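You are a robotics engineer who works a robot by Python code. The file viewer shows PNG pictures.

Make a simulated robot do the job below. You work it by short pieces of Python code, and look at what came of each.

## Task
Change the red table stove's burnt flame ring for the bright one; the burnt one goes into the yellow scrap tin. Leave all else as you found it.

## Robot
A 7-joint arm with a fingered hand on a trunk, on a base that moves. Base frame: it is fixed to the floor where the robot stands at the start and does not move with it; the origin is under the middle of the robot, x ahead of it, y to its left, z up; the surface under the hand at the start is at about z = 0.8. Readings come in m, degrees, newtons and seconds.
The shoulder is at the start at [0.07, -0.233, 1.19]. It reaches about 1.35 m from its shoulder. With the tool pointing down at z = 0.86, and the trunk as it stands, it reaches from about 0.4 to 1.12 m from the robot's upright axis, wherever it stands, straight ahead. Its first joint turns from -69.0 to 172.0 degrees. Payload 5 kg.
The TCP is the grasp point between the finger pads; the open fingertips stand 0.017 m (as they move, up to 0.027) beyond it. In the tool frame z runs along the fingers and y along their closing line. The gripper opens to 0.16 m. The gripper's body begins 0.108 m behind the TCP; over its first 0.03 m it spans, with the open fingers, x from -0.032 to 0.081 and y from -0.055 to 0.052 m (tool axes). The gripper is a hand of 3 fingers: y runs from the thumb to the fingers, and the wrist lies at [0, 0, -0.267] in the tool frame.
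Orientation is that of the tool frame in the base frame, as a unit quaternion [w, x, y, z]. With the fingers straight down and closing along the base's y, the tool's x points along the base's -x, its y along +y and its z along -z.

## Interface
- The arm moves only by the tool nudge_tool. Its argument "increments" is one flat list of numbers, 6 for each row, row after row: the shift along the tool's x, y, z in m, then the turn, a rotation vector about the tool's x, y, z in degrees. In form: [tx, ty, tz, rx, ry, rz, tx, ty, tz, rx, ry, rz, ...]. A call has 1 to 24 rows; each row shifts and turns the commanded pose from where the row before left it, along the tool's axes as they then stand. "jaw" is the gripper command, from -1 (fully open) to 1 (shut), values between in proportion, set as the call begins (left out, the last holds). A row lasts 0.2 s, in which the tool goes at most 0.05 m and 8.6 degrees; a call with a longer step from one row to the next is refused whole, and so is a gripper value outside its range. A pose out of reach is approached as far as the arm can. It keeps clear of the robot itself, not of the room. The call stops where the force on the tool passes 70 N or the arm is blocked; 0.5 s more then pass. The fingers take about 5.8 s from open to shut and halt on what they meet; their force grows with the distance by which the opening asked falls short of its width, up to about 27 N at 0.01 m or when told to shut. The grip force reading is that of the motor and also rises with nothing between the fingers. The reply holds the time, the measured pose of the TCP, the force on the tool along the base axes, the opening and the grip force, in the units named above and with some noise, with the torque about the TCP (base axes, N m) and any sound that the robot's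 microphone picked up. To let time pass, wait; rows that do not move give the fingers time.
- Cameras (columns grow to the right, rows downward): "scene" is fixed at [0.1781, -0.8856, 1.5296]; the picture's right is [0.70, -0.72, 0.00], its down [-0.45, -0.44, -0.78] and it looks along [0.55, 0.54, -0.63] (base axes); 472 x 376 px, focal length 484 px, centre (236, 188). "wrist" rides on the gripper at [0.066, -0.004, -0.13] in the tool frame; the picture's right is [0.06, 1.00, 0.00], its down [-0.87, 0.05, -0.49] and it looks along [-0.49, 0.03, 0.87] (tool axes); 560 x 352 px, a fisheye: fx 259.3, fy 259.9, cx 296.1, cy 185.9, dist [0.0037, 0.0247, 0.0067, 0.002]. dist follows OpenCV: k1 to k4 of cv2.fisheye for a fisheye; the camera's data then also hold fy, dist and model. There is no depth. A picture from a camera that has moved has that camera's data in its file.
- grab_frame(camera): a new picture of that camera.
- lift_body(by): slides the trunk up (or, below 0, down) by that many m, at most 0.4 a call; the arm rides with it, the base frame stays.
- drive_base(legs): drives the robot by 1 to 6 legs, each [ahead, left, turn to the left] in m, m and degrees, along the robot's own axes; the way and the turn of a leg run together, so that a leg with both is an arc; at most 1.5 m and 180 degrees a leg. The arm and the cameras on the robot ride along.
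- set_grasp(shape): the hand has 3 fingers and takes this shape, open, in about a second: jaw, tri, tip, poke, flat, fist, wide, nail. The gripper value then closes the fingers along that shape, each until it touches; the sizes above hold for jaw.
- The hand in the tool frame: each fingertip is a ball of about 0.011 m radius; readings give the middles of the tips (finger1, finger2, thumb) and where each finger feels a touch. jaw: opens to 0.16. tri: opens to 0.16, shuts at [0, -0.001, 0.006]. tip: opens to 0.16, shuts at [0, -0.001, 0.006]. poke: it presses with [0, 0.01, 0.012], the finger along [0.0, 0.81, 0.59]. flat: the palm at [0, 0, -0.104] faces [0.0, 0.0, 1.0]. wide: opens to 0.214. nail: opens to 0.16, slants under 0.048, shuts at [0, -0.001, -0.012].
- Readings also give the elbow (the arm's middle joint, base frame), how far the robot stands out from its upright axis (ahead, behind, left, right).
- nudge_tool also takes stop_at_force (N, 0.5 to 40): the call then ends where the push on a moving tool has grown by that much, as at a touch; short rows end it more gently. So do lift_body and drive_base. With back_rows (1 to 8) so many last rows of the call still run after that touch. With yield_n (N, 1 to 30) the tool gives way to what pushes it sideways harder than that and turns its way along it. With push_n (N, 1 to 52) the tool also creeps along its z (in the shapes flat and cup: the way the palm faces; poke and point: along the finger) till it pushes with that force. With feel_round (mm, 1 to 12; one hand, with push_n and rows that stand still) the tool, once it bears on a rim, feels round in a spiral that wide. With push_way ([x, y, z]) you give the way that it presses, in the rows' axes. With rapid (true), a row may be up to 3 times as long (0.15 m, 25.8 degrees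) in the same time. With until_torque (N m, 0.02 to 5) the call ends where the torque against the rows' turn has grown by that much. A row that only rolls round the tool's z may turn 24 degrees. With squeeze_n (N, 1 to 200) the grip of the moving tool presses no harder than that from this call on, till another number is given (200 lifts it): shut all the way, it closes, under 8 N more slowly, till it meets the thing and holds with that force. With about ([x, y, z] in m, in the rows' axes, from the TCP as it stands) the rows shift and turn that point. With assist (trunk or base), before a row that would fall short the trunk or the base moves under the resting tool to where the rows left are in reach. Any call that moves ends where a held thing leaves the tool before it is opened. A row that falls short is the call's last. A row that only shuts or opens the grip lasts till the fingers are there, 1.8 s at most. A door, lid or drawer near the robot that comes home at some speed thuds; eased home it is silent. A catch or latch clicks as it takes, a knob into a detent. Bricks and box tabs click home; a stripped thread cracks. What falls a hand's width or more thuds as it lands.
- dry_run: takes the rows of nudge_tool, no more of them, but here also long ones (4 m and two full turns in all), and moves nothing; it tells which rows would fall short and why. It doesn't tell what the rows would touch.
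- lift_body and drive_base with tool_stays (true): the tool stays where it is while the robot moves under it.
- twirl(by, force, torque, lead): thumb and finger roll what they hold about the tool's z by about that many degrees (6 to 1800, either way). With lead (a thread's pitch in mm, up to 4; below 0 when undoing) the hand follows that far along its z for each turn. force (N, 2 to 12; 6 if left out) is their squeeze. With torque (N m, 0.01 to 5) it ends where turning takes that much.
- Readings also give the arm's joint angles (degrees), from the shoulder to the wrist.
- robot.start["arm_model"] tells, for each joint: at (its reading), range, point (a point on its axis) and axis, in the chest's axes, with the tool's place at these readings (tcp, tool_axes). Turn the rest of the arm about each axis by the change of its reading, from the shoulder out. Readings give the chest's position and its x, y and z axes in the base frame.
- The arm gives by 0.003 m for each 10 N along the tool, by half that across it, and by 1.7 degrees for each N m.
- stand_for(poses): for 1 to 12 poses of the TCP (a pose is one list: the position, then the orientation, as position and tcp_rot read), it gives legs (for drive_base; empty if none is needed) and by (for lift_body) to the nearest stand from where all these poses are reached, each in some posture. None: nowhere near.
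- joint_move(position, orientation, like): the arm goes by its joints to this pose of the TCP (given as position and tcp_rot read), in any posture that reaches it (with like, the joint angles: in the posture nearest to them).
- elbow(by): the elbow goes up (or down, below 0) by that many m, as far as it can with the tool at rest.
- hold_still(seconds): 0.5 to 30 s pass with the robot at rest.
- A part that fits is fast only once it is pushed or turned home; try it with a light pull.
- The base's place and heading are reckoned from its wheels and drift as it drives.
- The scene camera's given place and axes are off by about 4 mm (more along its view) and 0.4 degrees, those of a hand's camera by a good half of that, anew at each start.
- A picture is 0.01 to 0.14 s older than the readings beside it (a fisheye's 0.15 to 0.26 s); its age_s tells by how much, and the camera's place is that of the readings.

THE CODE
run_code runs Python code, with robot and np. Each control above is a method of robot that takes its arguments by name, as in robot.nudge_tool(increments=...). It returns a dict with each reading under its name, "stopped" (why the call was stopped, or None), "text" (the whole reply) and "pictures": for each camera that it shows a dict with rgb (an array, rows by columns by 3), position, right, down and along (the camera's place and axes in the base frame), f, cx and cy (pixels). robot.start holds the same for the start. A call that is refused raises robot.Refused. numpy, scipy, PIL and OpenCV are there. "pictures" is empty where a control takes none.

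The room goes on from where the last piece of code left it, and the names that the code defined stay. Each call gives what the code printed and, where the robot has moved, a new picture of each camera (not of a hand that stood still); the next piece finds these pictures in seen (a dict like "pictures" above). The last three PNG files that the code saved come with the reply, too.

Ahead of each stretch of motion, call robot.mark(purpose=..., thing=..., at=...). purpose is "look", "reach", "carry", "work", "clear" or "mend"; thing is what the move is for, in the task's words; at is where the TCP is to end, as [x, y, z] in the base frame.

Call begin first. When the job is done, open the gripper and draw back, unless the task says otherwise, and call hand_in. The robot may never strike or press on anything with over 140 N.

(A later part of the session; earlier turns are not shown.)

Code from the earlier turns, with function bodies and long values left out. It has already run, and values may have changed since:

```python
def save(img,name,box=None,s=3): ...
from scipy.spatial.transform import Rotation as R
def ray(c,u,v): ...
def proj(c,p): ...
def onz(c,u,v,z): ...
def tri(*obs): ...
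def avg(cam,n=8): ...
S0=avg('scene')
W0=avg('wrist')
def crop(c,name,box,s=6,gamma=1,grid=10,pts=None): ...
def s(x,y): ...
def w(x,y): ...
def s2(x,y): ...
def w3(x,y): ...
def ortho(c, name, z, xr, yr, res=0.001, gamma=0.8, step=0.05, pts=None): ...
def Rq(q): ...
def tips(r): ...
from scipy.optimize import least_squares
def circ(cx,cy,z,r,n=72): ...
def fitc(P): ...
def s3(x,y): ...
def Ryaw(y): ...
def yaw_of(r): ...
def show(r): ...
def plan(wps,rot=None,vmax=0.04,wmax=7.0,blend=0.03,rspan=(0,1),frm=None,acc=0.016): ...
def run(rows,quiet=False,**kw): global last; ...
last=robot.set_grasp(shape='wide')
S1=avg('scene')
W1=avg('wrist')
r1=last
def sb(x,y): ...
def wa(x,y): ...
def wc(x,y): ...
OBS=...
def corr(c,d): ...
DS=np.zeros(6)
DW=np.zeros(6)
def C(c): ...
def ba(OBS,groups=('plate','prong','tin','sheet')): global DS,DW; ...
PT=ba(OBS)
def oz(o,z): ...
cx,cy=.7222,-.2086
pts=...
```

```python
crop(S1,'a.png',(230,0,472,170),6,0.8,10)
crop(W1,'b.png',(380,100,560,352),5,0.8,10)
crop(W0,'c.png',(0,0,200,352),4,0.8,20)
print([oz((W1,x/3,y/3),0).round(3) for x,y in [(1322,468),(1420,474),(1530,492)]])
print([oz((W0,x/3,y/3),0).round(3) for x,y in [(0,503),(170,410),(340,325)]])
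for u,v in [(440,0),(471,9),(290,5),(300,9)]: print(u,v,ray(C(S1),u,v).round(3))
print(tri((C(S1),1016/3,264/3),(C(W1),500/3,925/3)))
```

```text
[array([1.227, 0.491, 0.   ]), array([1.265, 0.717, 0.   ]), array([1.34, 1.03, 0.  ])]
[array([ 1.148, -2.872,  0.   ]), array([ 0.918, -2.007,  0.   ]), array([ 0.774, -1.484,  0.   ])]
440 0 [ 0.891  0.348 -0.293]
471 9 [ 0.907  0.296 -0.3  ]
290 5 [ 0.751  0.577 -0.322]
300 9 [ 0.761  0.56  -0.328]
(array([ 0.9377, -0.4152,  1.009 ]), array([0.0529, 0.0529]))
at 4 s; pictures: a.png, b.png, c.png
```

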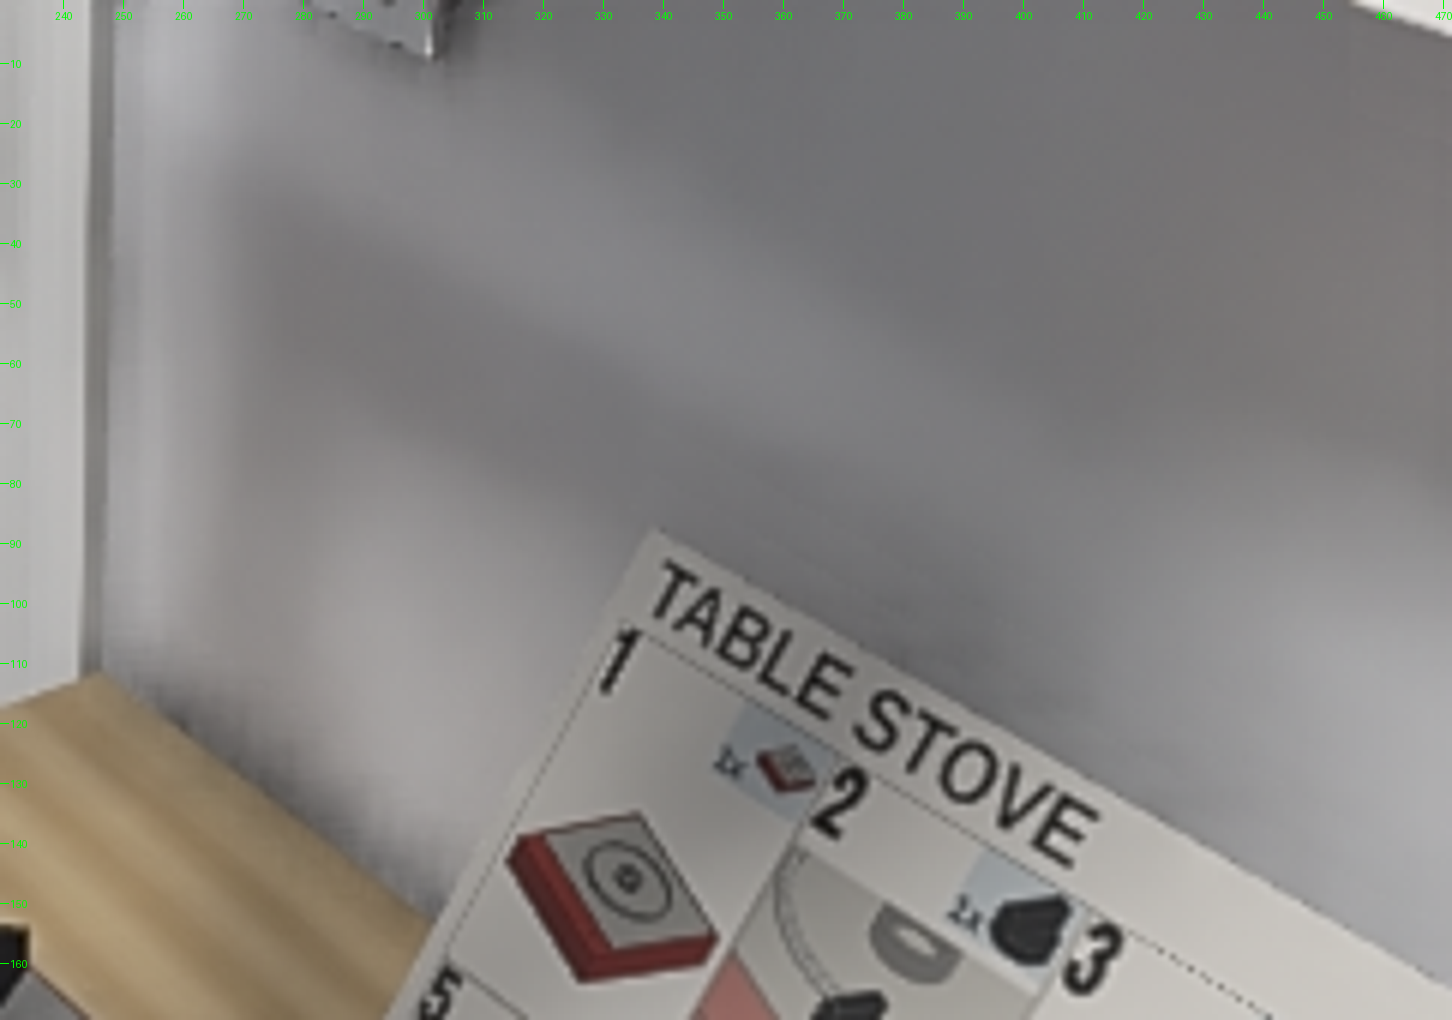

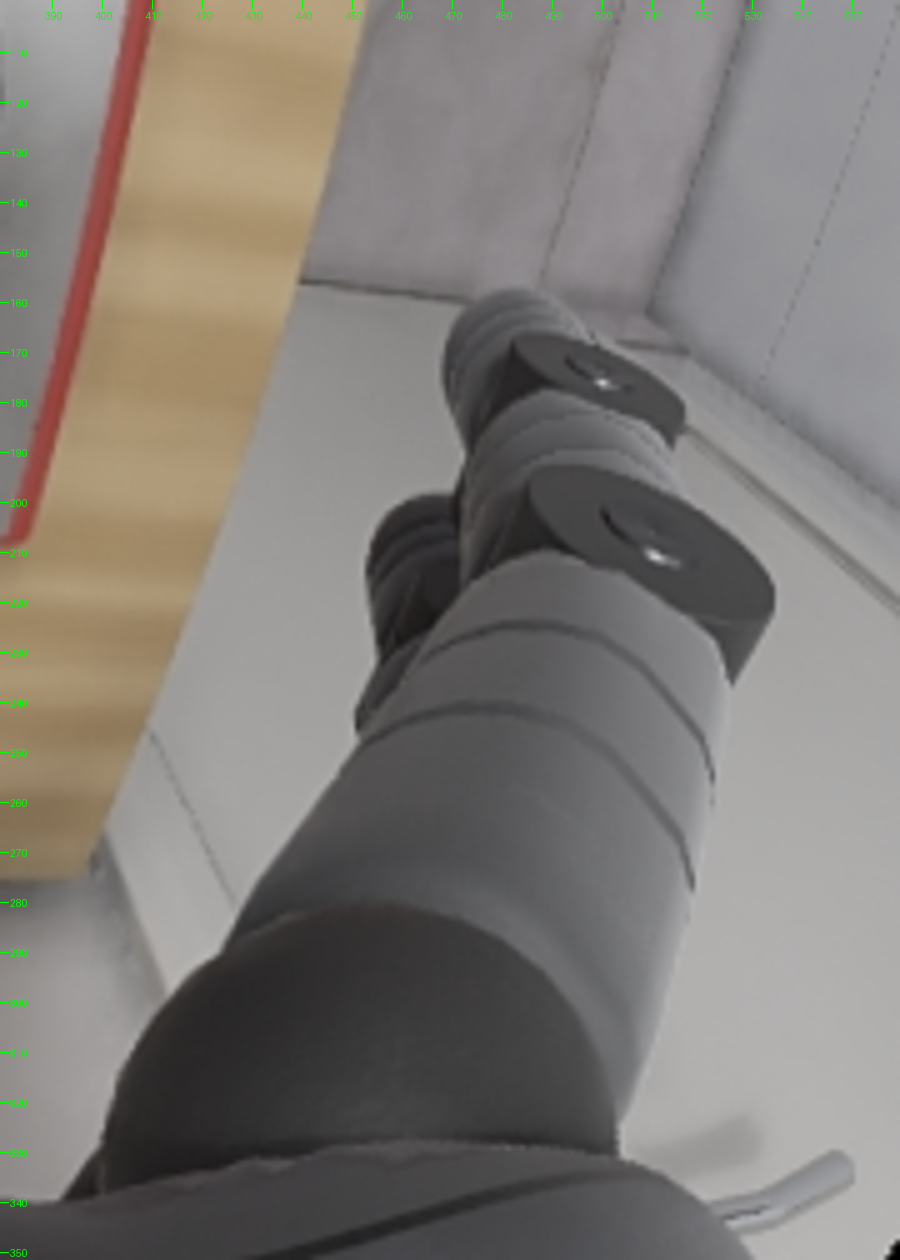

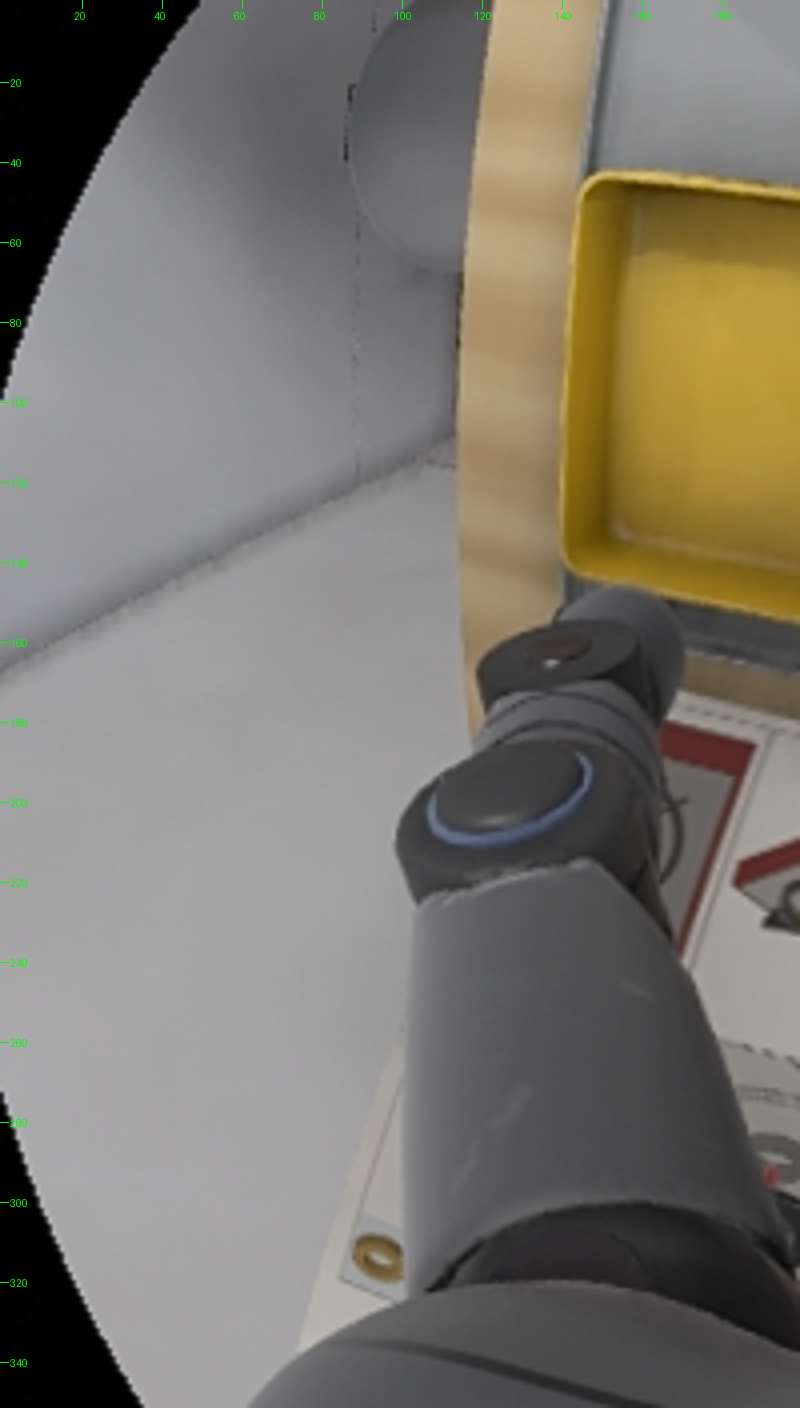

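```python
AM=robot.start['arm_model']
def fk(q,r=None):
    r=r or last
    Rm=np.eye(3);t=np.zeros(3);pts=[];axs=[]
    for i in range(7):
        p=np.array(AM['point'][i]);a=np.array(AM['axis'][i]);a=a/np.linalg.norm(a)
        pts.append(Rm@p+t);axs.append(Rm@a)
        Ri=R.from_rotvec(a*(q[i]-AM['at'][i]),degrees=True).as_matrix()
        t=t+Rm@(p-Ri@p);Rm=Rm@Ri
    Cx=np.array(r['chest axes']).T;c0=np.array(r['chest position'])
    return (np.array(pts)@Cx.T+c0),np.array(axs)@Cx.T,Cx@(Rm@np.array(AM['tcp'])+t)+c0,Cx@Rm@np.array(AM['tool_axes']).T
def ik(q,p,Rt,r=None):
    q=np.array(q,float);lim=np.array(AM['range'])
    for _ in range(400):
        pts,axs,t,Rm=fk(q,r)
        e=np.r_[p-t,(Rt*R.from_matrix(Rm).inv()).as_rotvec()]
        if np.linalg.norm(e)<1e-4:break
        e*=min(1,0.01/np.linalg.norm(e))
        J=np.r_[np.cross(axs,t-pts).T,axs.T]
        q=np.clip(q+np.degrees(np.linalg.pinv(J)@e),lim[:,0],lim[:,1])
    return q
nn=np.array([np.cos(np.radians(12.7)),-np.sin(np.radians(12.7)),0]);ll=np.array([-nn[1],nn[0],0])
def rep(q,r=None):
    pts,axs,t,_=fk(q,r)
    print(np.round(q),'tcp',t.round(3),[(n,pts[i].round(3).tolist(),'D %.3f clr %.3f'%(1.095-pts[i]@nn,1.262+.368*(1.095-pts[i]@nn)-pts[i][2])) for n,i in(('elb',3),('j5',4),('j6',5))])
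q=last['joint angles'];rep(q)
rep(ik(robot.start['joint angles'],np.array(last['position']),Ryaw(-12)))
for p in [(.722,-.209,.87),(.722,-.209,.94),(.83,-.215,.935),(.95,-.22,.885),(.955,-.22,.81)]:
    q=ik(q,np.array(p),Ryaw(-12.7));rep(q)
print(robot.dry_run(increments=[float(x) for x in plan([(.722,-.209,.87),(.722,-.209,.94),(.83,-.215,.935),(.95,-.22,.885),(.955,-.22,.81)],-12.7).ravel()])['text'])
for k in PT: print(k,round(PT[k]@nn,4),round(PT[k]@ll,4))
e=[oz((W1,x/3-.5,y/3-.5),.795) for x,y in [(622,802),(800,820),(1000,829),(1190,824)]];print([(round(p@nn,4),round(p@ll,4)) for p in e])
e=[oz((S1,230+x/6-.5,y/6-.5),.795) for x,y in [(100,672),(250,782),(430,918)]];print([(round(p@nn,4),round(p@ll,4)) for p in e])
e=[oz(wa(x,y),.855) for x,y in [(130,1193),(700,1229),(1250,1255)]];print([(round(p@nn,4),round(p@ll,4)) for p in e])
```

```text
[-47. 147.  51. 112. -65.  28.  84.] tcp [ 0.712 -0.199  1.013] [('elb', [0.442, -0.515, 1.504], 'D 0.550 clr -0.040'), ('j5', [0.67, -0.184, 1.363], 'D 0.401 clr 0.046'), ('j6', [0.712, -0.198, 1.28], 'D 0.357 clr 0.114')]
[-46. 147.  49. 111. -64.  28.  84.] tcp [ 0.716 -0.205  1.01 ] [('elb', [0.44, -0.513, 1.509], 'D 0.553 clr -0.043'), ('j5', [0.674, -0.191, 1.36], 'D 0.395 clr 0.048'), ('j6', [0.716, -0.205, 1.277], 'D 0.351 clr 0.114')]
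[-58. 147.  47. 112. -59.  17.  85.] tcp [ 0.722 -0.209  0.87 ] [('elb', [0.494, -0.518, 1.428], 'D 0.499 clr 0.018'), ('j5', [0.696, -0.201, 1.227], 'D 0.371 clr 0.172'), ('j6', [0.722, -0.209, 1.137], 'D 0.345 clr 0.252')]
[-52. 146.  49. 112. -62.  22.  85.] tcp [ 0.722 -0.209  0.94 ] [('elb', [0.468, -0.52, 1.465], 'D 0.524 clr -0.011'), ('j5', [0.688, -0.198, 1.294], 'D 0.380 clr 0.108'), ('j6', [0.722, -0.209, 1.207], 'D 0.345 clr 0.182')]
[-66. 147.  63.  93. -76.  19.  70.] tcp [ 0.83  -0.215  0.935] [('elb', [0.525, -0.509, 1.375], 'D 0.471 clr 0.060'), ('j5', [0.804, -0.198, 1.291], 'D 0.268 clr 0.070'), ('j6', [0.83, -0.215, 1.202], 'D 0.238 clr 0.148')]
[-66. 147.  57.  73. -70.  25.  61.] tcp [ 0.954 -0.332  0.946] [('elb', [0.526, -0.511, 1.369], 'D 0.469 clr 0.066'), ('j5', [0.901, -0.322, 1.296], 'D 0.145 clr 0.019'), ('j6', [0.933, -0.347, 1.211], 'D 0.109 clr 0.091')]
[-66. 147.  50.  74. -62.  25.  64.] tcp [ 0.969 -0.348  0.907] [('elb', [0.526, -0.513, 1.365], 'D 0.469 clr 0.069'), ('j5', [0.9, -0.341, 1.254], 'D 0.142 clr 0.060'), ('j6', [0.936, -0.365, 1.171], 'D 0.101 clr 0.129')]
would fall short: row 9, 10, 11, 12, 13 (row 9: joint 1, 2 at its end (1 is at the shoulder); short by 0.041 m and 0.0 degrees; another posture of the arm reaches the last pose; with assist the robot looks for a place from which the rows are in reach)
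fingertips at the last pose, as now bent (base frame): [[0.963, -0.101, 0.823], [0.993, -0.108, 0.823], [0.926, -0.336, 0.828]]
plate fr 0.6301 -0.1697
plate fl 0.6297 0.0812
plate br 0.8634 -0.1703
plate bl 0.8637 0.0819
prong fr 0.6739 -0.1216
prong fl 0.6739 0.0318
prong br 0.8268 -0.1214
prong bl 0.8272 0.0323
knob 0.7503 -0.0448
ring 0.6577 -0.3035
table bl 1.0777 0.1959
sheet r 0.8769 -0.6245
sheet l 0.8759 -0.2005
tin bl 0.8055 -0.4536
tin fl 0.6615 -0.4583
tin br 0.8092 -0.5965
[(np.float64(1.0725), np.float64(-0.2026)), (np.float64(1.0747), np.float64(-0.0807)), (np.float64(1.0764), np.float64(0.0534)), (np.float64(1.0746), np.float64(0.1923))]
[(np.float64(1.0733), np.float64(0.1905)), (np.float64(1.0754), np.float64(0.0706)), (np.float64(1.0759), np.float64(-0.0596))]
[(np.float64(0.8685), np.float64(-0.1723)), (np.float64(0.8687), np.float64(-0.0415)), (np.float64(0.869), np.float64(0.0864))]
at 4 s; pictures: scene, wrist
```

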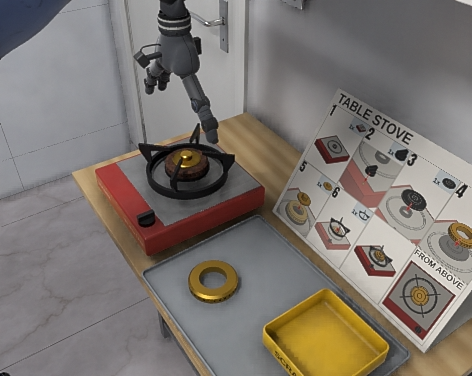

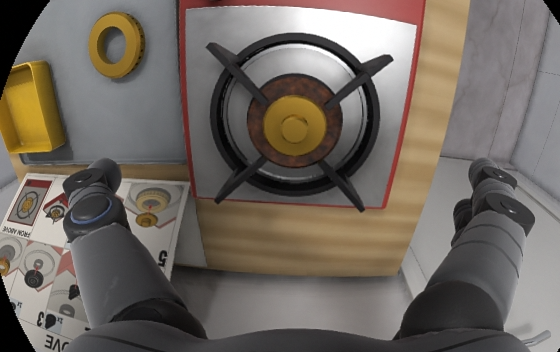

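```python
def moved(dx,dy,dyaw,dz):
    Rz=R.from_euler('z',dyaw,degrees=True)
    return {'chest axes':Rz.apply(np.array(last['chest axes'])),'chest position':Rz.apply(last['chest position'])+[dx,dy,dz]}
def T(a,b,z): return a*nn+b*ll+[0,0,z]
seq=[T(.7503,-.045,.87),T(.7503,-.045,.94),T(.855,-.03,.935),T(.972,-.01,.885),T(.972,-.01,.81),T(.972,-.01,.9),T(.85,-.03,.95),T(.7503,-.045,.9),np.array([.6,-.677,.92]),np.array([.6,-.677,.82]),np.array([.575,-.44,.81]),T(.7503,-.045,.9),T(.972,-.01,.9),T(.972,-.01,.81)]
lim=np.array(AM['range'])
for mv in [(0,0,15,0),(0,0,20,0),(0,0,25,0),(0,0,30,0),(0,0,15,-.1),(0,0,20,-.1),(0,0,25,-.1),(0,0,30,-.1),(0,0,20,-.2),(0,0,25,-.25),(0.05,0.2,0,-.1),(0.08,0.25,0,0),(0,0,0,-.3)]:
    r=moved(*mv);q=np.array(last['joint angles'])
    for t in np.linspace(0,1,6)[1:]: q=ik(q,np.array(last['position']),Ryaw(-12),moved(*(np.array(mv)*[t,t,t,0])))
    Q=[];cl=[];er=0
    for p in seq:
        q=ik(q,p,Ryaw(-12.7),r);Q.append(q);pts,_,t,_=fk(q,r);er=max(er,np.linalg.norm(t-p))
        cl.append(1.262+.368*(1.095-pts[4]@nn)-pts[4][2])
    Q=np.array(Q);print(mv,'err %.3f'%er,'margin',np.minimum(Q.min(0)-lim[:,0],lim[:,1]-Q.max(0)).round(),'clr',np.round(cl[2:7],3))
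def quat(Rr): x=Rr.as_quat();return [float(x[3]),float(x[0]),float(x[1]),float(x[2])]
print(robot.stand_for(poses=[[*map(float,p),*quat(Ryaw(-12.7))] for p in seq[:12]])['text'])
```

```text
(0, 0, 15, 0) err 0.242 margin [ 0.  7. 64. 15.  0. 88. 86.] clr [0.074 0.085 0.156 0.071 0.061]
(0, 0, 20, 0) err 0.257 margin [ 0. 14. 46. 14.  0. 90. 86.] clr [0.071 0.083 0.154 0.068 0.059]
(0, 0, 25, 0) err 0.311 margin [ 0. 21. 35. 12.  0. 93. 87.] clr [0.069 0.08  0.151 0.065 0.057]
(0, 0, 30, 0) err 0.316 margin [ 0. 25. 28. 11.  0. 92. 87.] clr [0.069 0.08  0.152 0.066 0.057]
(0, 0, 15, -0.1) err 0.429 margin [ 0.  6. 50. 13.  0. 83. 87.] clr [0.082 0.092 0.161 0.078 0.07 ]
(0, 0, 20, -0.1) err 0.531 margin [ 0. 13. 26.  7.  0. 85. 87.] clr [0.079 0.088 0.159 0.074 0.067]
(0, 0, 25, -0.1) err 0.633 margin [ 0. 19. 17.  6.  0. 87. 88.] clr [0.077 0.086 0.156 0.072 0.065]
(0, 0, 30, -0.1) err 0.215 margin [27. 12. 20. 10.  0. 86. 88.] clr [0.077 0.087 0.157 0.073 0.065]
(0, 0, 20, -0.2) err 0.970 margin [12.  9.  0. 11.  0. 61. 55.] clr [0.089 0.096 0.166 0.083 0.077]
(0, 0, 25, -0.25) err 0.000 margin [31.  5. 97. 13.  0. 68. 92.] clr [0.096 0.103 0.172 0.09  0.084]
(0.05, 0.2, 0, -0.1) err 0.000 margin [  7.   0. 107.  28.   0.  79. 105.] clr [0.082 0.093 0.163 0.079 0.07 ]
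(0.08, 0.25, 0, 0) err 0.104 margin [  2.   6.  35.  28.   0.  87. 109.] clr [0.073 0.085 0.156 0.07  0.06 ]
(0, 0, 0, -0.3) err 0.179 margin [ 7.  0. 87. 22.  0. 71. 98.] clr [0.095 0.114 0.169 0.103 0.084]
legs: []
by: 0.0
at 4 s; pictures: scene, wrist
```

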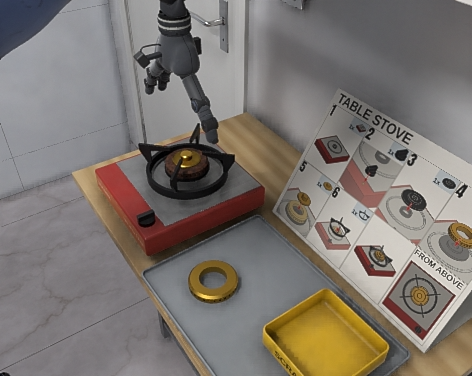

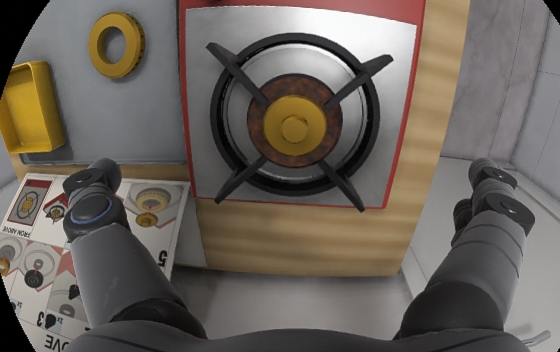

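```python
from scipy.optimize import lsq_linear
def ik(q,p,Rt,r=None,m=0):
    q=np.array(q,float);lo=lim[:,0]+m;hi=lim[:,1]-m;q=np.clip(q,lo,hi)
    for _ in range(80):
        pts,axs,t,Rm=fk(q,r)
        e=np.r_[p-t,(Rt*R.from_matrix(Rm).inv()).as_rotvec()]
        if np.linalg.norm(e)<2e-4:break
        e*=min(1,0.02/np.linalg.norm(e))
        J=np.r_[np.cross(axs,t-pts).T,axs.T]
        d=lsq_linear(np.r_[J,0.003*np.eye(7)],np.r_[e,np.zeros(7)],bounds=(np.radians(lo-q)-1e-9,np.radians(hi-q)+1e-9),method='bvls').x
        q=q+np.degrees(d)
    return q
for mv in [(0,0,10,0),(0,0,15,0),(0,0,20,0),(0,0,25,0),(0,0,15,-.1),(0,0,20,-.1),(0,0,25,-.1),(0,.1,15,0),(0,.1,15,-.1),(0.0,0.2,0,-.1),(0.0,0.25,0,0),(0,0,0,-.1),(0,0,0,-.3)]:
  for m in (0,6):
    r=moved(*mv);q=np.array(last['joint angles'])
    for t in np.linspace(0,1,4)[1:]: q=ik(q,np.array(last['position']),Ryaw(-12),moved(*(np.array(mv)*[t,t,t,0])))
    Q=[];cl=[];er=0
    for p in seq:
        q=ik(q,p,Ryaw(-12.7),r,m);Q.append(q);pts,_,t,_=fk(q,r);er=max(er,np.linalg.norm(t-p))
        cl.append(1.262+.368*(1.095-pts[4]@nn)-pts[4][2])
    Q=np.array(Q);print(mv,m,'err %.3f'%er,'margin',np.minimum(Q.min(0)-lim[:,0],lim[:,1]-Q.max(0)).round(),'clr',np.round(cl[2:7],3),Q[4].round())
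```

```text
(0, 0, 10, 0) 0 err 0.000 margin [ -0.  -0. 104.  16.   6.  85.  85.] clr [0.076 0.088 0.159 0.074 0.064] [-66. 147.  40.  81. -56.  25.  69.]
(0, 0, 10, 0) 6 err 0.063 margin [ 6.  6. 98. 16. 10. 91. 84.] clr [0.076 0.081 0.143 0.068 0.061] [-60. 141.  38.  90. -56.  22.  70.]
(0, 0, 15, 0) 0 err 0.000 margin [ 2.  4. 97. 15.  3. 85. 85.] clr [0.074 0.085 0.156 0.071 0.061] [-64. 140.  38.  84. -58.  23.  69.]
(0, 0, 15, 0) 6 err 0.012 margin [ 6.  6. 98. 14.  6. 87. 84.] clr [0.074 0.085 0.156 0.073 0.063] [-60. 141.  32.  87. -52.  25.  72.]
(0, 0, 20, 0) 0 err 0.000 margin [ 5. 13. 86. 13. 11. 89. 86.] clr [0.071 0.083 0.154 0.068 0.059] [-61. 133.  36.  87. -59.  21.  69.]
(0, 0, 20, 0) 6 err 0.000 margin [ 6. 11. 86. 13. 11. 87. 85.] clr [0.071 0.083 0.155 0.07  0.06 ] [-60. 133.  34.  87. -57.  22.  70.]
(0, 0, 25, 0) 0 err 0.000 margin [ 9. 18. 76. 12.  6. 89. 86.] clr [0.069 0.08  0.152 0.065 0.057] [-57. 125.  33.  90. -61.  19.  68.]
(0, 0, 25, 0) 6 err 0.000 margin [ 9. 17. 76. 12.  6. 89. 86.] clr [0.069 0.08  0.152 0.066 0.057] [-57. 126.  32.  90. -60.  19.  69.]
(0, 0, 15, -0.1) 0 err 0.000 margin [  9.   2. 103.  13.  -0.  78.  86.] clr [0.082 0.091 0.161 0.078 0.07 ] [-57. 140.  39.  85. -64.  27.  67.]
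(0, 0, 15, -0.1) 6 err 0.000 margin [  9.   6. 105.  13.   6.  83.  86.] clr [0.082 0.091 0.161 0.077 0.069] [-57. 140.  39.  85. -64.  27.  67.]
(0, 0, 20, -0.1) 0 err 0.000 margin [13.  8. 92. 12.  5. 80. 86.] clr [0.079 0.088 0.159 0.074 0.067] [-53. 133.  36.  87. -66.  25.  67.]
(0, 0, 20, -0.1) 6 err 0.000 margin [13.  7. 93. 11.  6. 79. 86.] clr [0.08  0.089 0.159 0.075 0.068] [-53. 133.  35.  88. -65.  26.  67.]
(0, 0, 25, -0.1) 0 err 0.000 margin [18. 14. 83. 10.  0. 82. 87.] clr [0.077 0.086 0.156 0.072 0.065] [-48. 126.  32.  90. -68.  23.  66.]
(0, 0, 25, -0.1) 6 err 0.000 margin [20. 13. 83. 10.  6. 81. 87.] clr [0.08  0.09  0.16  0.076 0.068] [-46. 129.  26.  91. -63.  26.  69.]
(0, 0.1, 15, 0) 0 err 0.000 margin [ 4. 10. 93. 21. 10. 85. 96.] clr [0.072 0.084 0.156 0.07  0.059] [-62. 133.  35.  83. -59.  23.  61.]
(0, 0.1, 15, 0) 6 err 0.000 margin [ 6. 10. 94. 21. 10. 85. 96.] clr [0.072 0.084 0.158 0.073 0.062] [-60. 135.  31.  83. -55.  25.  63.]
(0, 0.1, 15, -0.1) 0 err 0.000 margin [12.  8. 99. 20.  3. 79. 97.] clr [0.079 0.089 0.16  0.075 0.067] [-54. 134.  35.  83. -66.  27.  59.]
(0, 0.1, 15, -0.1) 6 err 0.000 margin [ 13.   7. 100.  20.   6.  78.  97.] clr [0.08  0.091 0.162 0.077 0.068] [-53. 135.  33.  83. -63.  28.  60.]
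(0.0, 0.2, 0, -0.1) 0 err 0.003 margin [ -0.  -0.  90.  33.  -0.  82. 108.] clr [0.085 0.083 0.161 0.066 0.062] [-66. 147.  48.  68. -71.  29.  45.]
(0.0, 0.2, 0, -0.1) 6 err 0.061 margin [  6.   6.  94.  33.   6.  83. 107.] clr [0.084 0.096 0.166 0.091 0.067] [-60. 141.  45.  80. -68.  27.  50.]
(0.0, 0.25, 0, 0) 0 err 0.019 margin [ -0.  -0. 105.  38.   1.  82. 112.] clr [0.078 0.089 0.164 0.075 0.062] [-66. 147.  33.  71. -53.  32.  51.]
(0.0, 0.25, 0, 0) 6 err 0.079 margin [  6.   6. 106.  38.   6.  86. 112.] clr [0.078 0.09  0.154 0.076 0.062] [-60. 141.  32.  81. -54.  28.  53.]
(0, 0, 0, -0.1) 0 err 0.077 margin [-0. -0. 78. 18. -0. 85. 88.] clr [0.075 0.095 0.161 0.081 0.065] [-66. 147.  59.  85. -73.  21.  62.]
(0, 0, 0, -0.1) 6 err 0.142 margin [ 6.  6. 82. 18.  6. 90. 91.] clr [0.107 0.104 0.161 0.098 0.097] [-60. 141.  55.  94. -70.  21.  65.]
(0, 0, 0, -0.3) 0 err 0.119 margin [ 8. -0. 83. 22. -0. 73. 98.] clr [0.146 0.173 0.218 0.165 0.139] [-58. 147.  64.  82. -84.  27.  58.]
(0, 0, 0, -0.3) 6 err 0.173 margin [11.  6. 87. 22.  6. 70. 95.] clr [0.19  0.213 0.254 0.205 0.183] [-55. 141.  60.  91. -78.  26.  62.]
at 4 s; pictures: none, as the robot has not moved
```

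```python
robot.mark(purpose='reach',thing='pan support',at=[0.7222,-0.2086,0.87])
last=robot.drive_base(legs=[[0,0,22]],tool_stays=True);show(last);print(last['robot x, y, heading'])
run(plan([[0.7222,-0.2086,0.905]],-12.7,vmax=0.03),jaw=-0.88)
S2=avg('scene');W2=avg('wrist');r2=last
pts=[circ(cx,cy,.876,.092),np.array([PT[k] for k in PT]),circ(cx,cy,.9118,.0127,24),circ(cx,cy,.897,.0315),tips(last)]
crop(C(W2),'a.png',(0,0,560,352),3,0.7,20,pts)
crop(C(S2),'b.png',(110,90,270,230),8,0.7,10,pts)
```

```text
{'stopped': None, 'clock': 7.2, 'position': [0.7148, -0.2089, 1.01], 'wrist_force': [0.5, 0.5, 0.3], 'moment': [0.02, -0.01, 0.01], 'opening': 0.2138, 'grip_force': 0.1, 'shape': 'wide', 'fingertips': [[0.015, 0.1174, -0.011], [-0.0156, 0.118, -0.0107], [0.0005, -0.1191, -0.0162]], 'joint angles': [-30.6, 119.1, 37.9, 122.8, -79.1, 22.2, 85.6], 'elbow': [0.4886, -0.5726, 1.4287]} rot [  0.    -0.11 -12.4 ]
[0.0003, -0.002, 21.6]
{'stopped': None, 'clock': 9.5, 'position': [0.7183, -0.206, 0.9076], 'wrist_force': [0.6, 0.2, 0.4], 'moment': [0.0, 0.03, 0.01], 'opening': 0.2034, 'grip_force': 0.1, 'shape': 'wide', 'fingertips': [[0.0151, 0.1121, -0.0084], [-0.0154, 0.1107, -0.0079], [-0.0007, -0.1121, -0.0097]], 'joint angles': [-35.1, 121.9, 27.8, 123.7, -66.2, 14.6, 88.4], 'elbow': [0.5134, -0.5515, 1.4261], "joints allow a turn about the tool's z of": [80.0, -260.0]} rot [  0.11   0.   -12.97]
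at 9 s; pictures: scene, wrist, a.png, b.png
```

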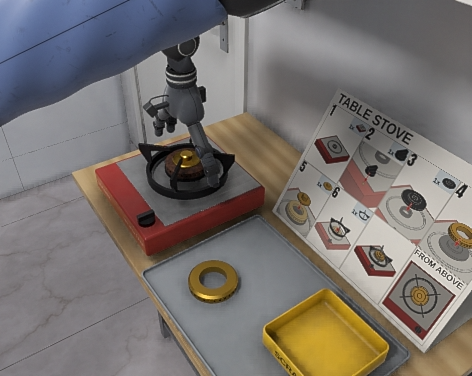

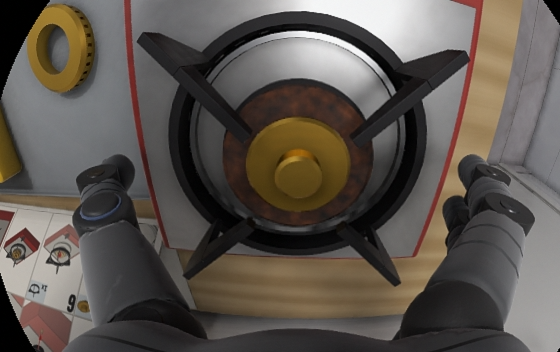

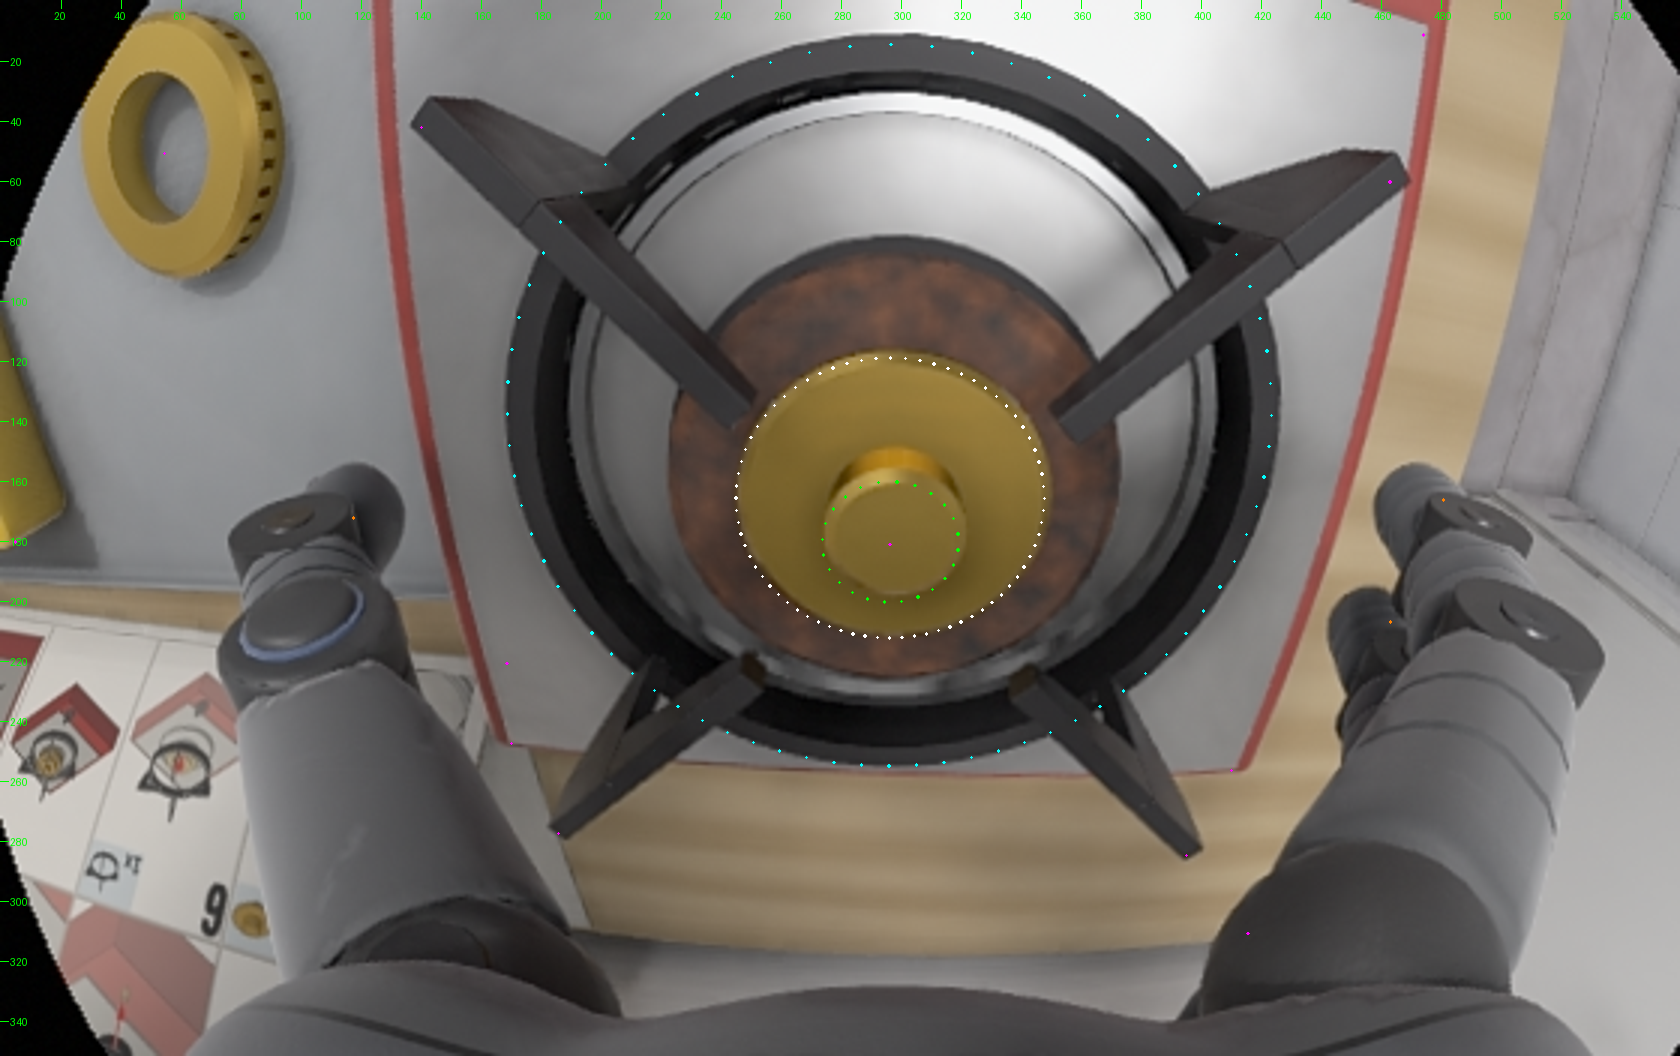

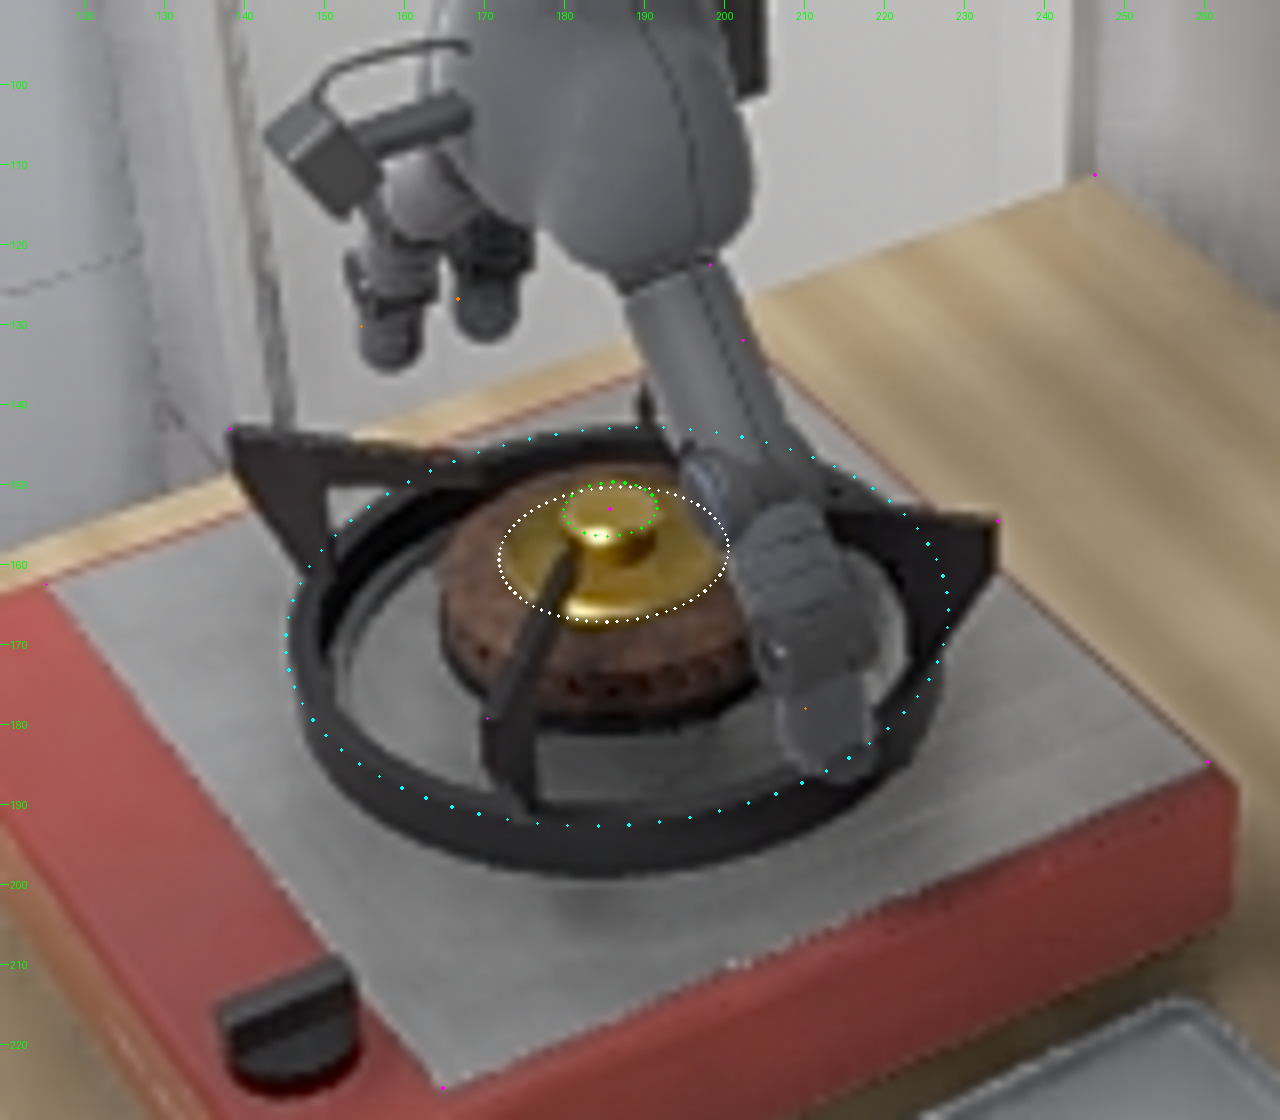

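```python
for r,Wc in ((robot.start,W0),(r1,W1),(r2,W2)):
    Rt=Rq(r['tcp_rot']);print(Rt.inv().apply(Wc['position']-r['position']).round(4),Rt.inv().apply(Wc['right']).round(4),Rt.inv().apply(Wc['along']).round(4))
print(S2['position'],S2['right'],S0['position'],S0['right'])
print(r2['text'])
def balls(c,r):
    out=[]
    for t in tips(r):
        d=t-c['position'];d/=np.linalg.norm(d);e1=np.cross(d,[0,0,1]);e1/=np.linalg.norm(e1);e2=np.cross(d,e1)
        out+= [t+.011*(np.cos(a)*e1+np.sin(a)*e2) for a in np.linspace(0,6.28,20)]
    return np.array(out)
crop(C(S0),'a.png',(190,130,340,260),7,0.7,10,[balls(C(S0),robot.start)])
crop(C(S1),'b.png',(110,40,260,170),7,0.7,10,[balls(C(S1),r1)])
crop(C(S2),'c.png',(110,90,260,220),7,0.7,10,[balls(C(S2),r2)])
```

```text
[ 0.0664 -0.0043 -0.1302] [0.0613 0.9981 0.    ] [-0.4882  0.03    0.8722]
[ 0.0639 -0.0039 -0.1306] [ 5.940e-02  9.983e-01 -9.000e-04] [-0.49    0.03    0.8712]
[ 0.064  -0.0039 -0.1297] [0.0615 0.9981 0.0026] [-0.4922  0.0281  0.87  ]
[ 0.1781 -0.8856  1.5296] [ 0.6989 -0.7152  0.    ] [ 0.1781 -0.8856  1.5296] [ 0.6989 -0.7152  0.    ]
clock: 9.5
position: [0.7183, -0.206, 0.9076]
tcp_rot: [0.0, 0.113, 0.994, 0.001]
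wrist_force: [0.6, 0.2, 0.4]
moment: [0.0, 0.03, 0.01]
opening: 0.2034
grip_force: 0.1
shape: wide
fingertips: [[0.0151, 0.1121, -0.0084], [-0.0154, 0.1107, -0.0079], [-0.0007, -0.1121, -0.0097]]
joint angles: [-35.1, 121.9, 27.8, 123.7, -66.2, 14.6, 88.4]
elbow: [0.5134, -0.5515, 1.4261]
joints allow a turn about the tool's z of: [80.0, -260.0]
trunk travel left (down, up): [-0.581, 0.359]
robot x, y, heading: [0.0003, -0.002, 21.6]
stands out: [0.685, 0.28, 0.28, 0.81]
chest position: [0.0054, -0.004, 1.1906]
chest axes: [[0.9302, 0.367, -0.0031], [-0.367, 0.9302, 0.0052], [0.0048, -0.0037, 1.0]]
at 9 s; pictures: a.png, b.png, c.png
```

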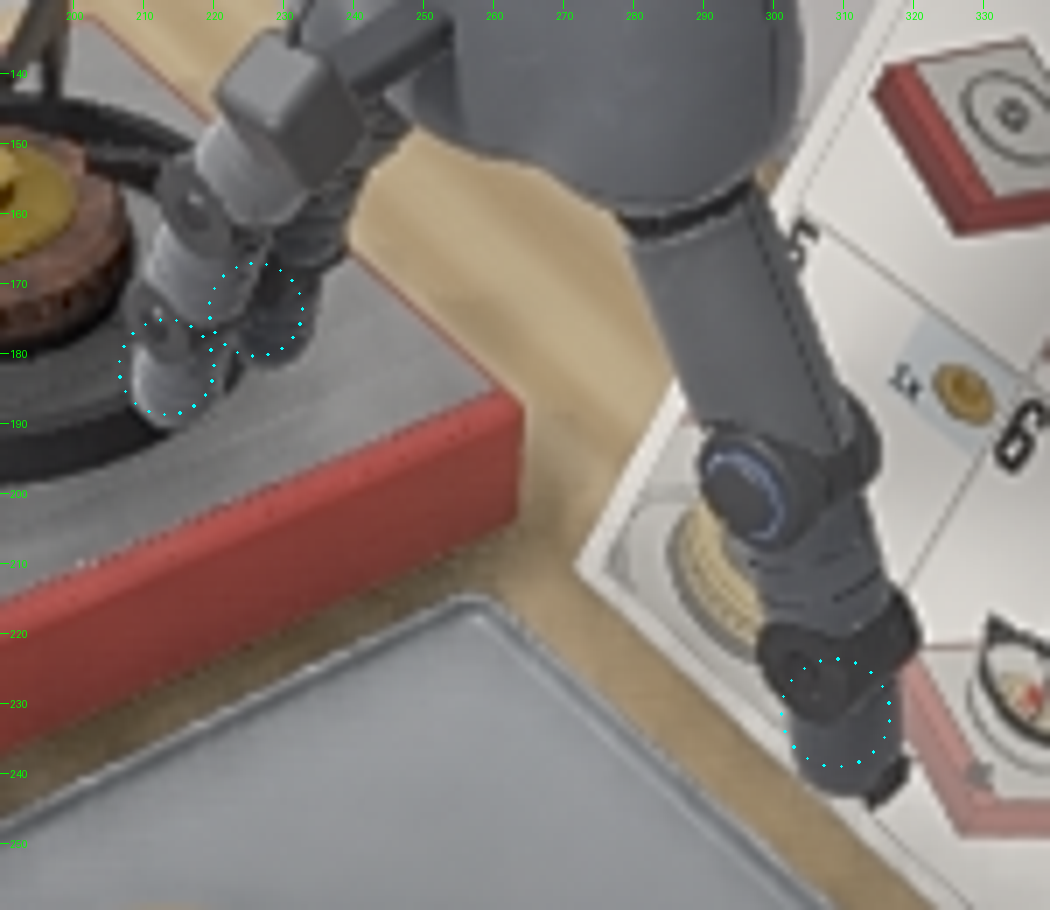

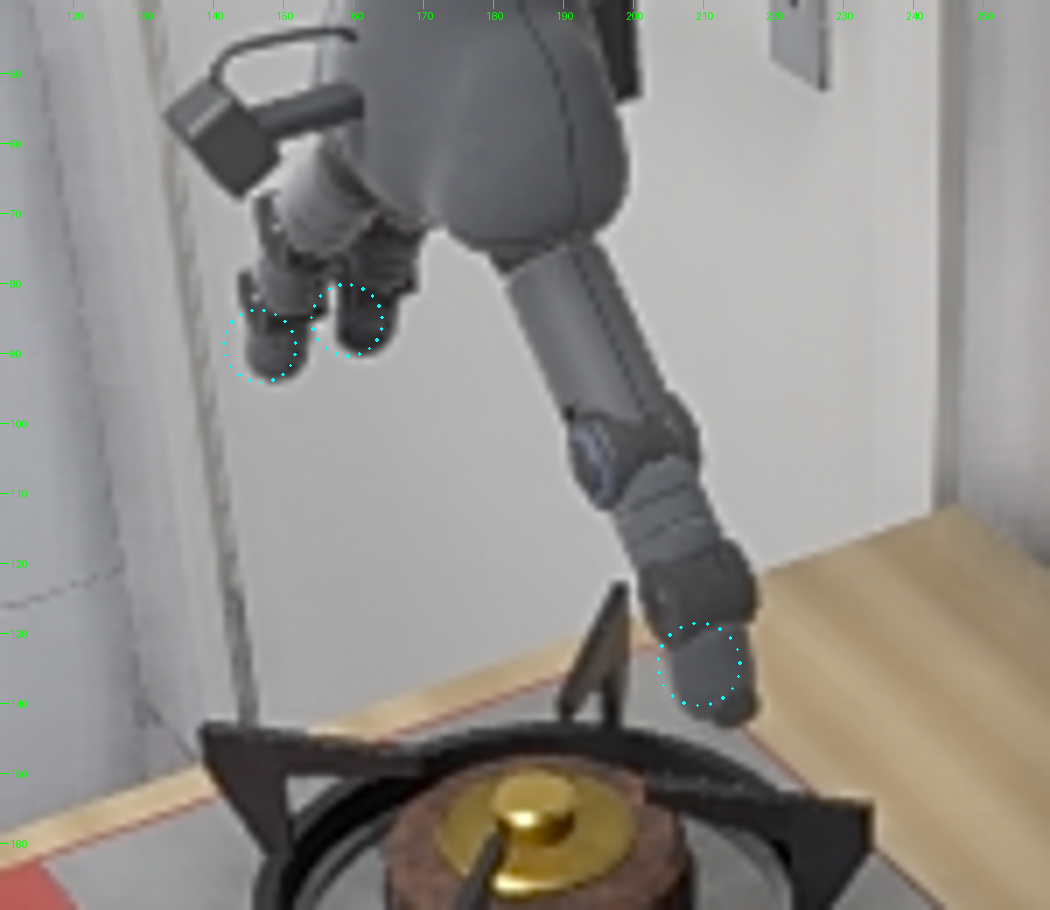

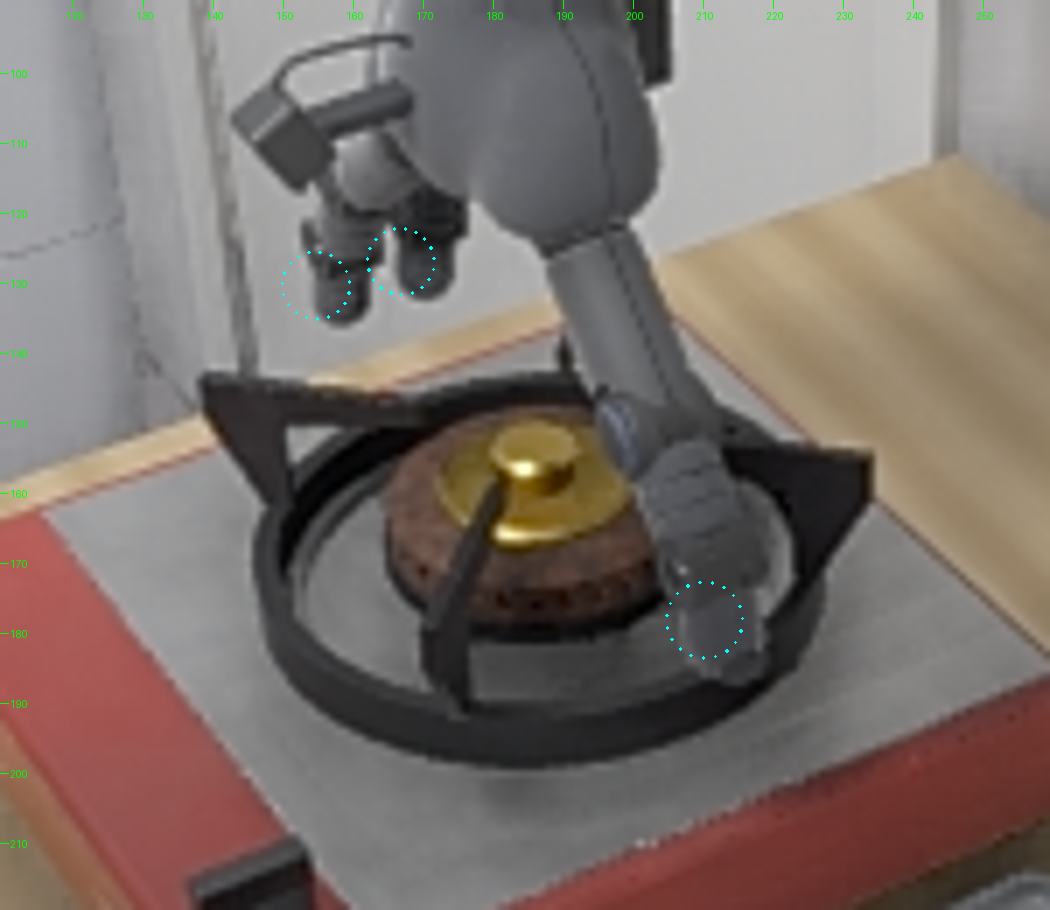

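```python
for r in (r1,r2):
    Wc=r['pictures']['wrist'];Rt=Rq(r['tcp_rot']);print(Wc['position'],Rt.inv().apply(Wc['position']-r['position']).round(4),Rt.inv().apply(Wc['along']).round(4))
print(W1['position'],W2['position'])
g=robot.grab_frame(camera='wrist');print(g.keys(),g['pictures']['wrist']['position'])
last=robot.hold_still(seconds=0.5);show(last);print(last['robot x, y, heading'],last['chest position'])
g=robot.grab_frame(camera='wrist');print(g['pictures']['wrist']['position'])
```

```text
Traceback (most recent call last):
  File "code17", line 3, in <module>
    Wc=r['pictures']['wrist'];Rt=Rq(r['tcp_rot']);print(Wc['position'],Rt.inv().apply(Wc['position']-r['position']).round(4),Rt.inv().apply(Wc['along']).round(4))
       ~~~~~~~~~~~~~^^^^^^^^^
KeyError: 'wrist'
at 9 s; pictures: none, as the robot has not moved
```

```python
print(W1['position'],W2['position'])
for i in range(4):
    g=robot.grab_frame(camera='wrist');print(list(g.keys()),g['pictures']['wrist']['position'],g['pictures']['wrist']['along'])
last=robot.hold_still(seconds=0.5);show(last);print(last['robot x, y, heading'],last['chest position'])
g=robot.grab_frame(camera='wrist');print(g['pictures']['wrist']['position'])
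```

```text
[ 0.6531 -0.1953  1.1406] [ 0.655  -0.1957  1.0373]
['stopped', 'text', 'taken', 'pictures'] [ 0.655  -0.1957  1.0373] [ 0.4861 -0.0814 -0.8701]
['stopped', 'text', 'taken', 'pictures'] [ 0.655  -0.1957  1.0373] [ 0.4861 -0.0814 -0.8701]
['stopped', 'text', 'taken', 'pictures'] [ 0.655  -0.1957  1.0373] [ 0.4861 -0.0814 -0.8701]
['stopped', 'text', 'taken', 'pictures'] [ 0.655  -0.1957  1.0373] [ 0.4861 -0.0814 -0.8701]
{'stopped': None, 'clock': 10.0, 'position': [0.7184, -0.2059, 0.9076], 'wrist_force': [0.0, -0.7, -0.1], 'mean force': [0.11, -0.03, -0.5], 'moment': [0.0, 0.04, -0.01], 'opening': 0.2034, 'grip_force': 0.1, 'shape': 'wide', 'fingertips': [[0.0151, 0.1121, -0.0084], [-0.0154, 0.1107, -0.0079], [-0.0007, -0.1121, -0.0097]], 'joint angles': [-35.1, 121.9, 27.8, 123.7, -66.1, 14.6, 88.3], 'elbow': [0.5134, -0.5515, 1.4261]} rot [  0.11   0.   -12.97]
[0.0003, -0.002, 21.6] [0.0055, -0.0041, 1.1906]
[ 0.6551 -0.1957  1.0373]
at 10 s; pictures: scene, wrist
```

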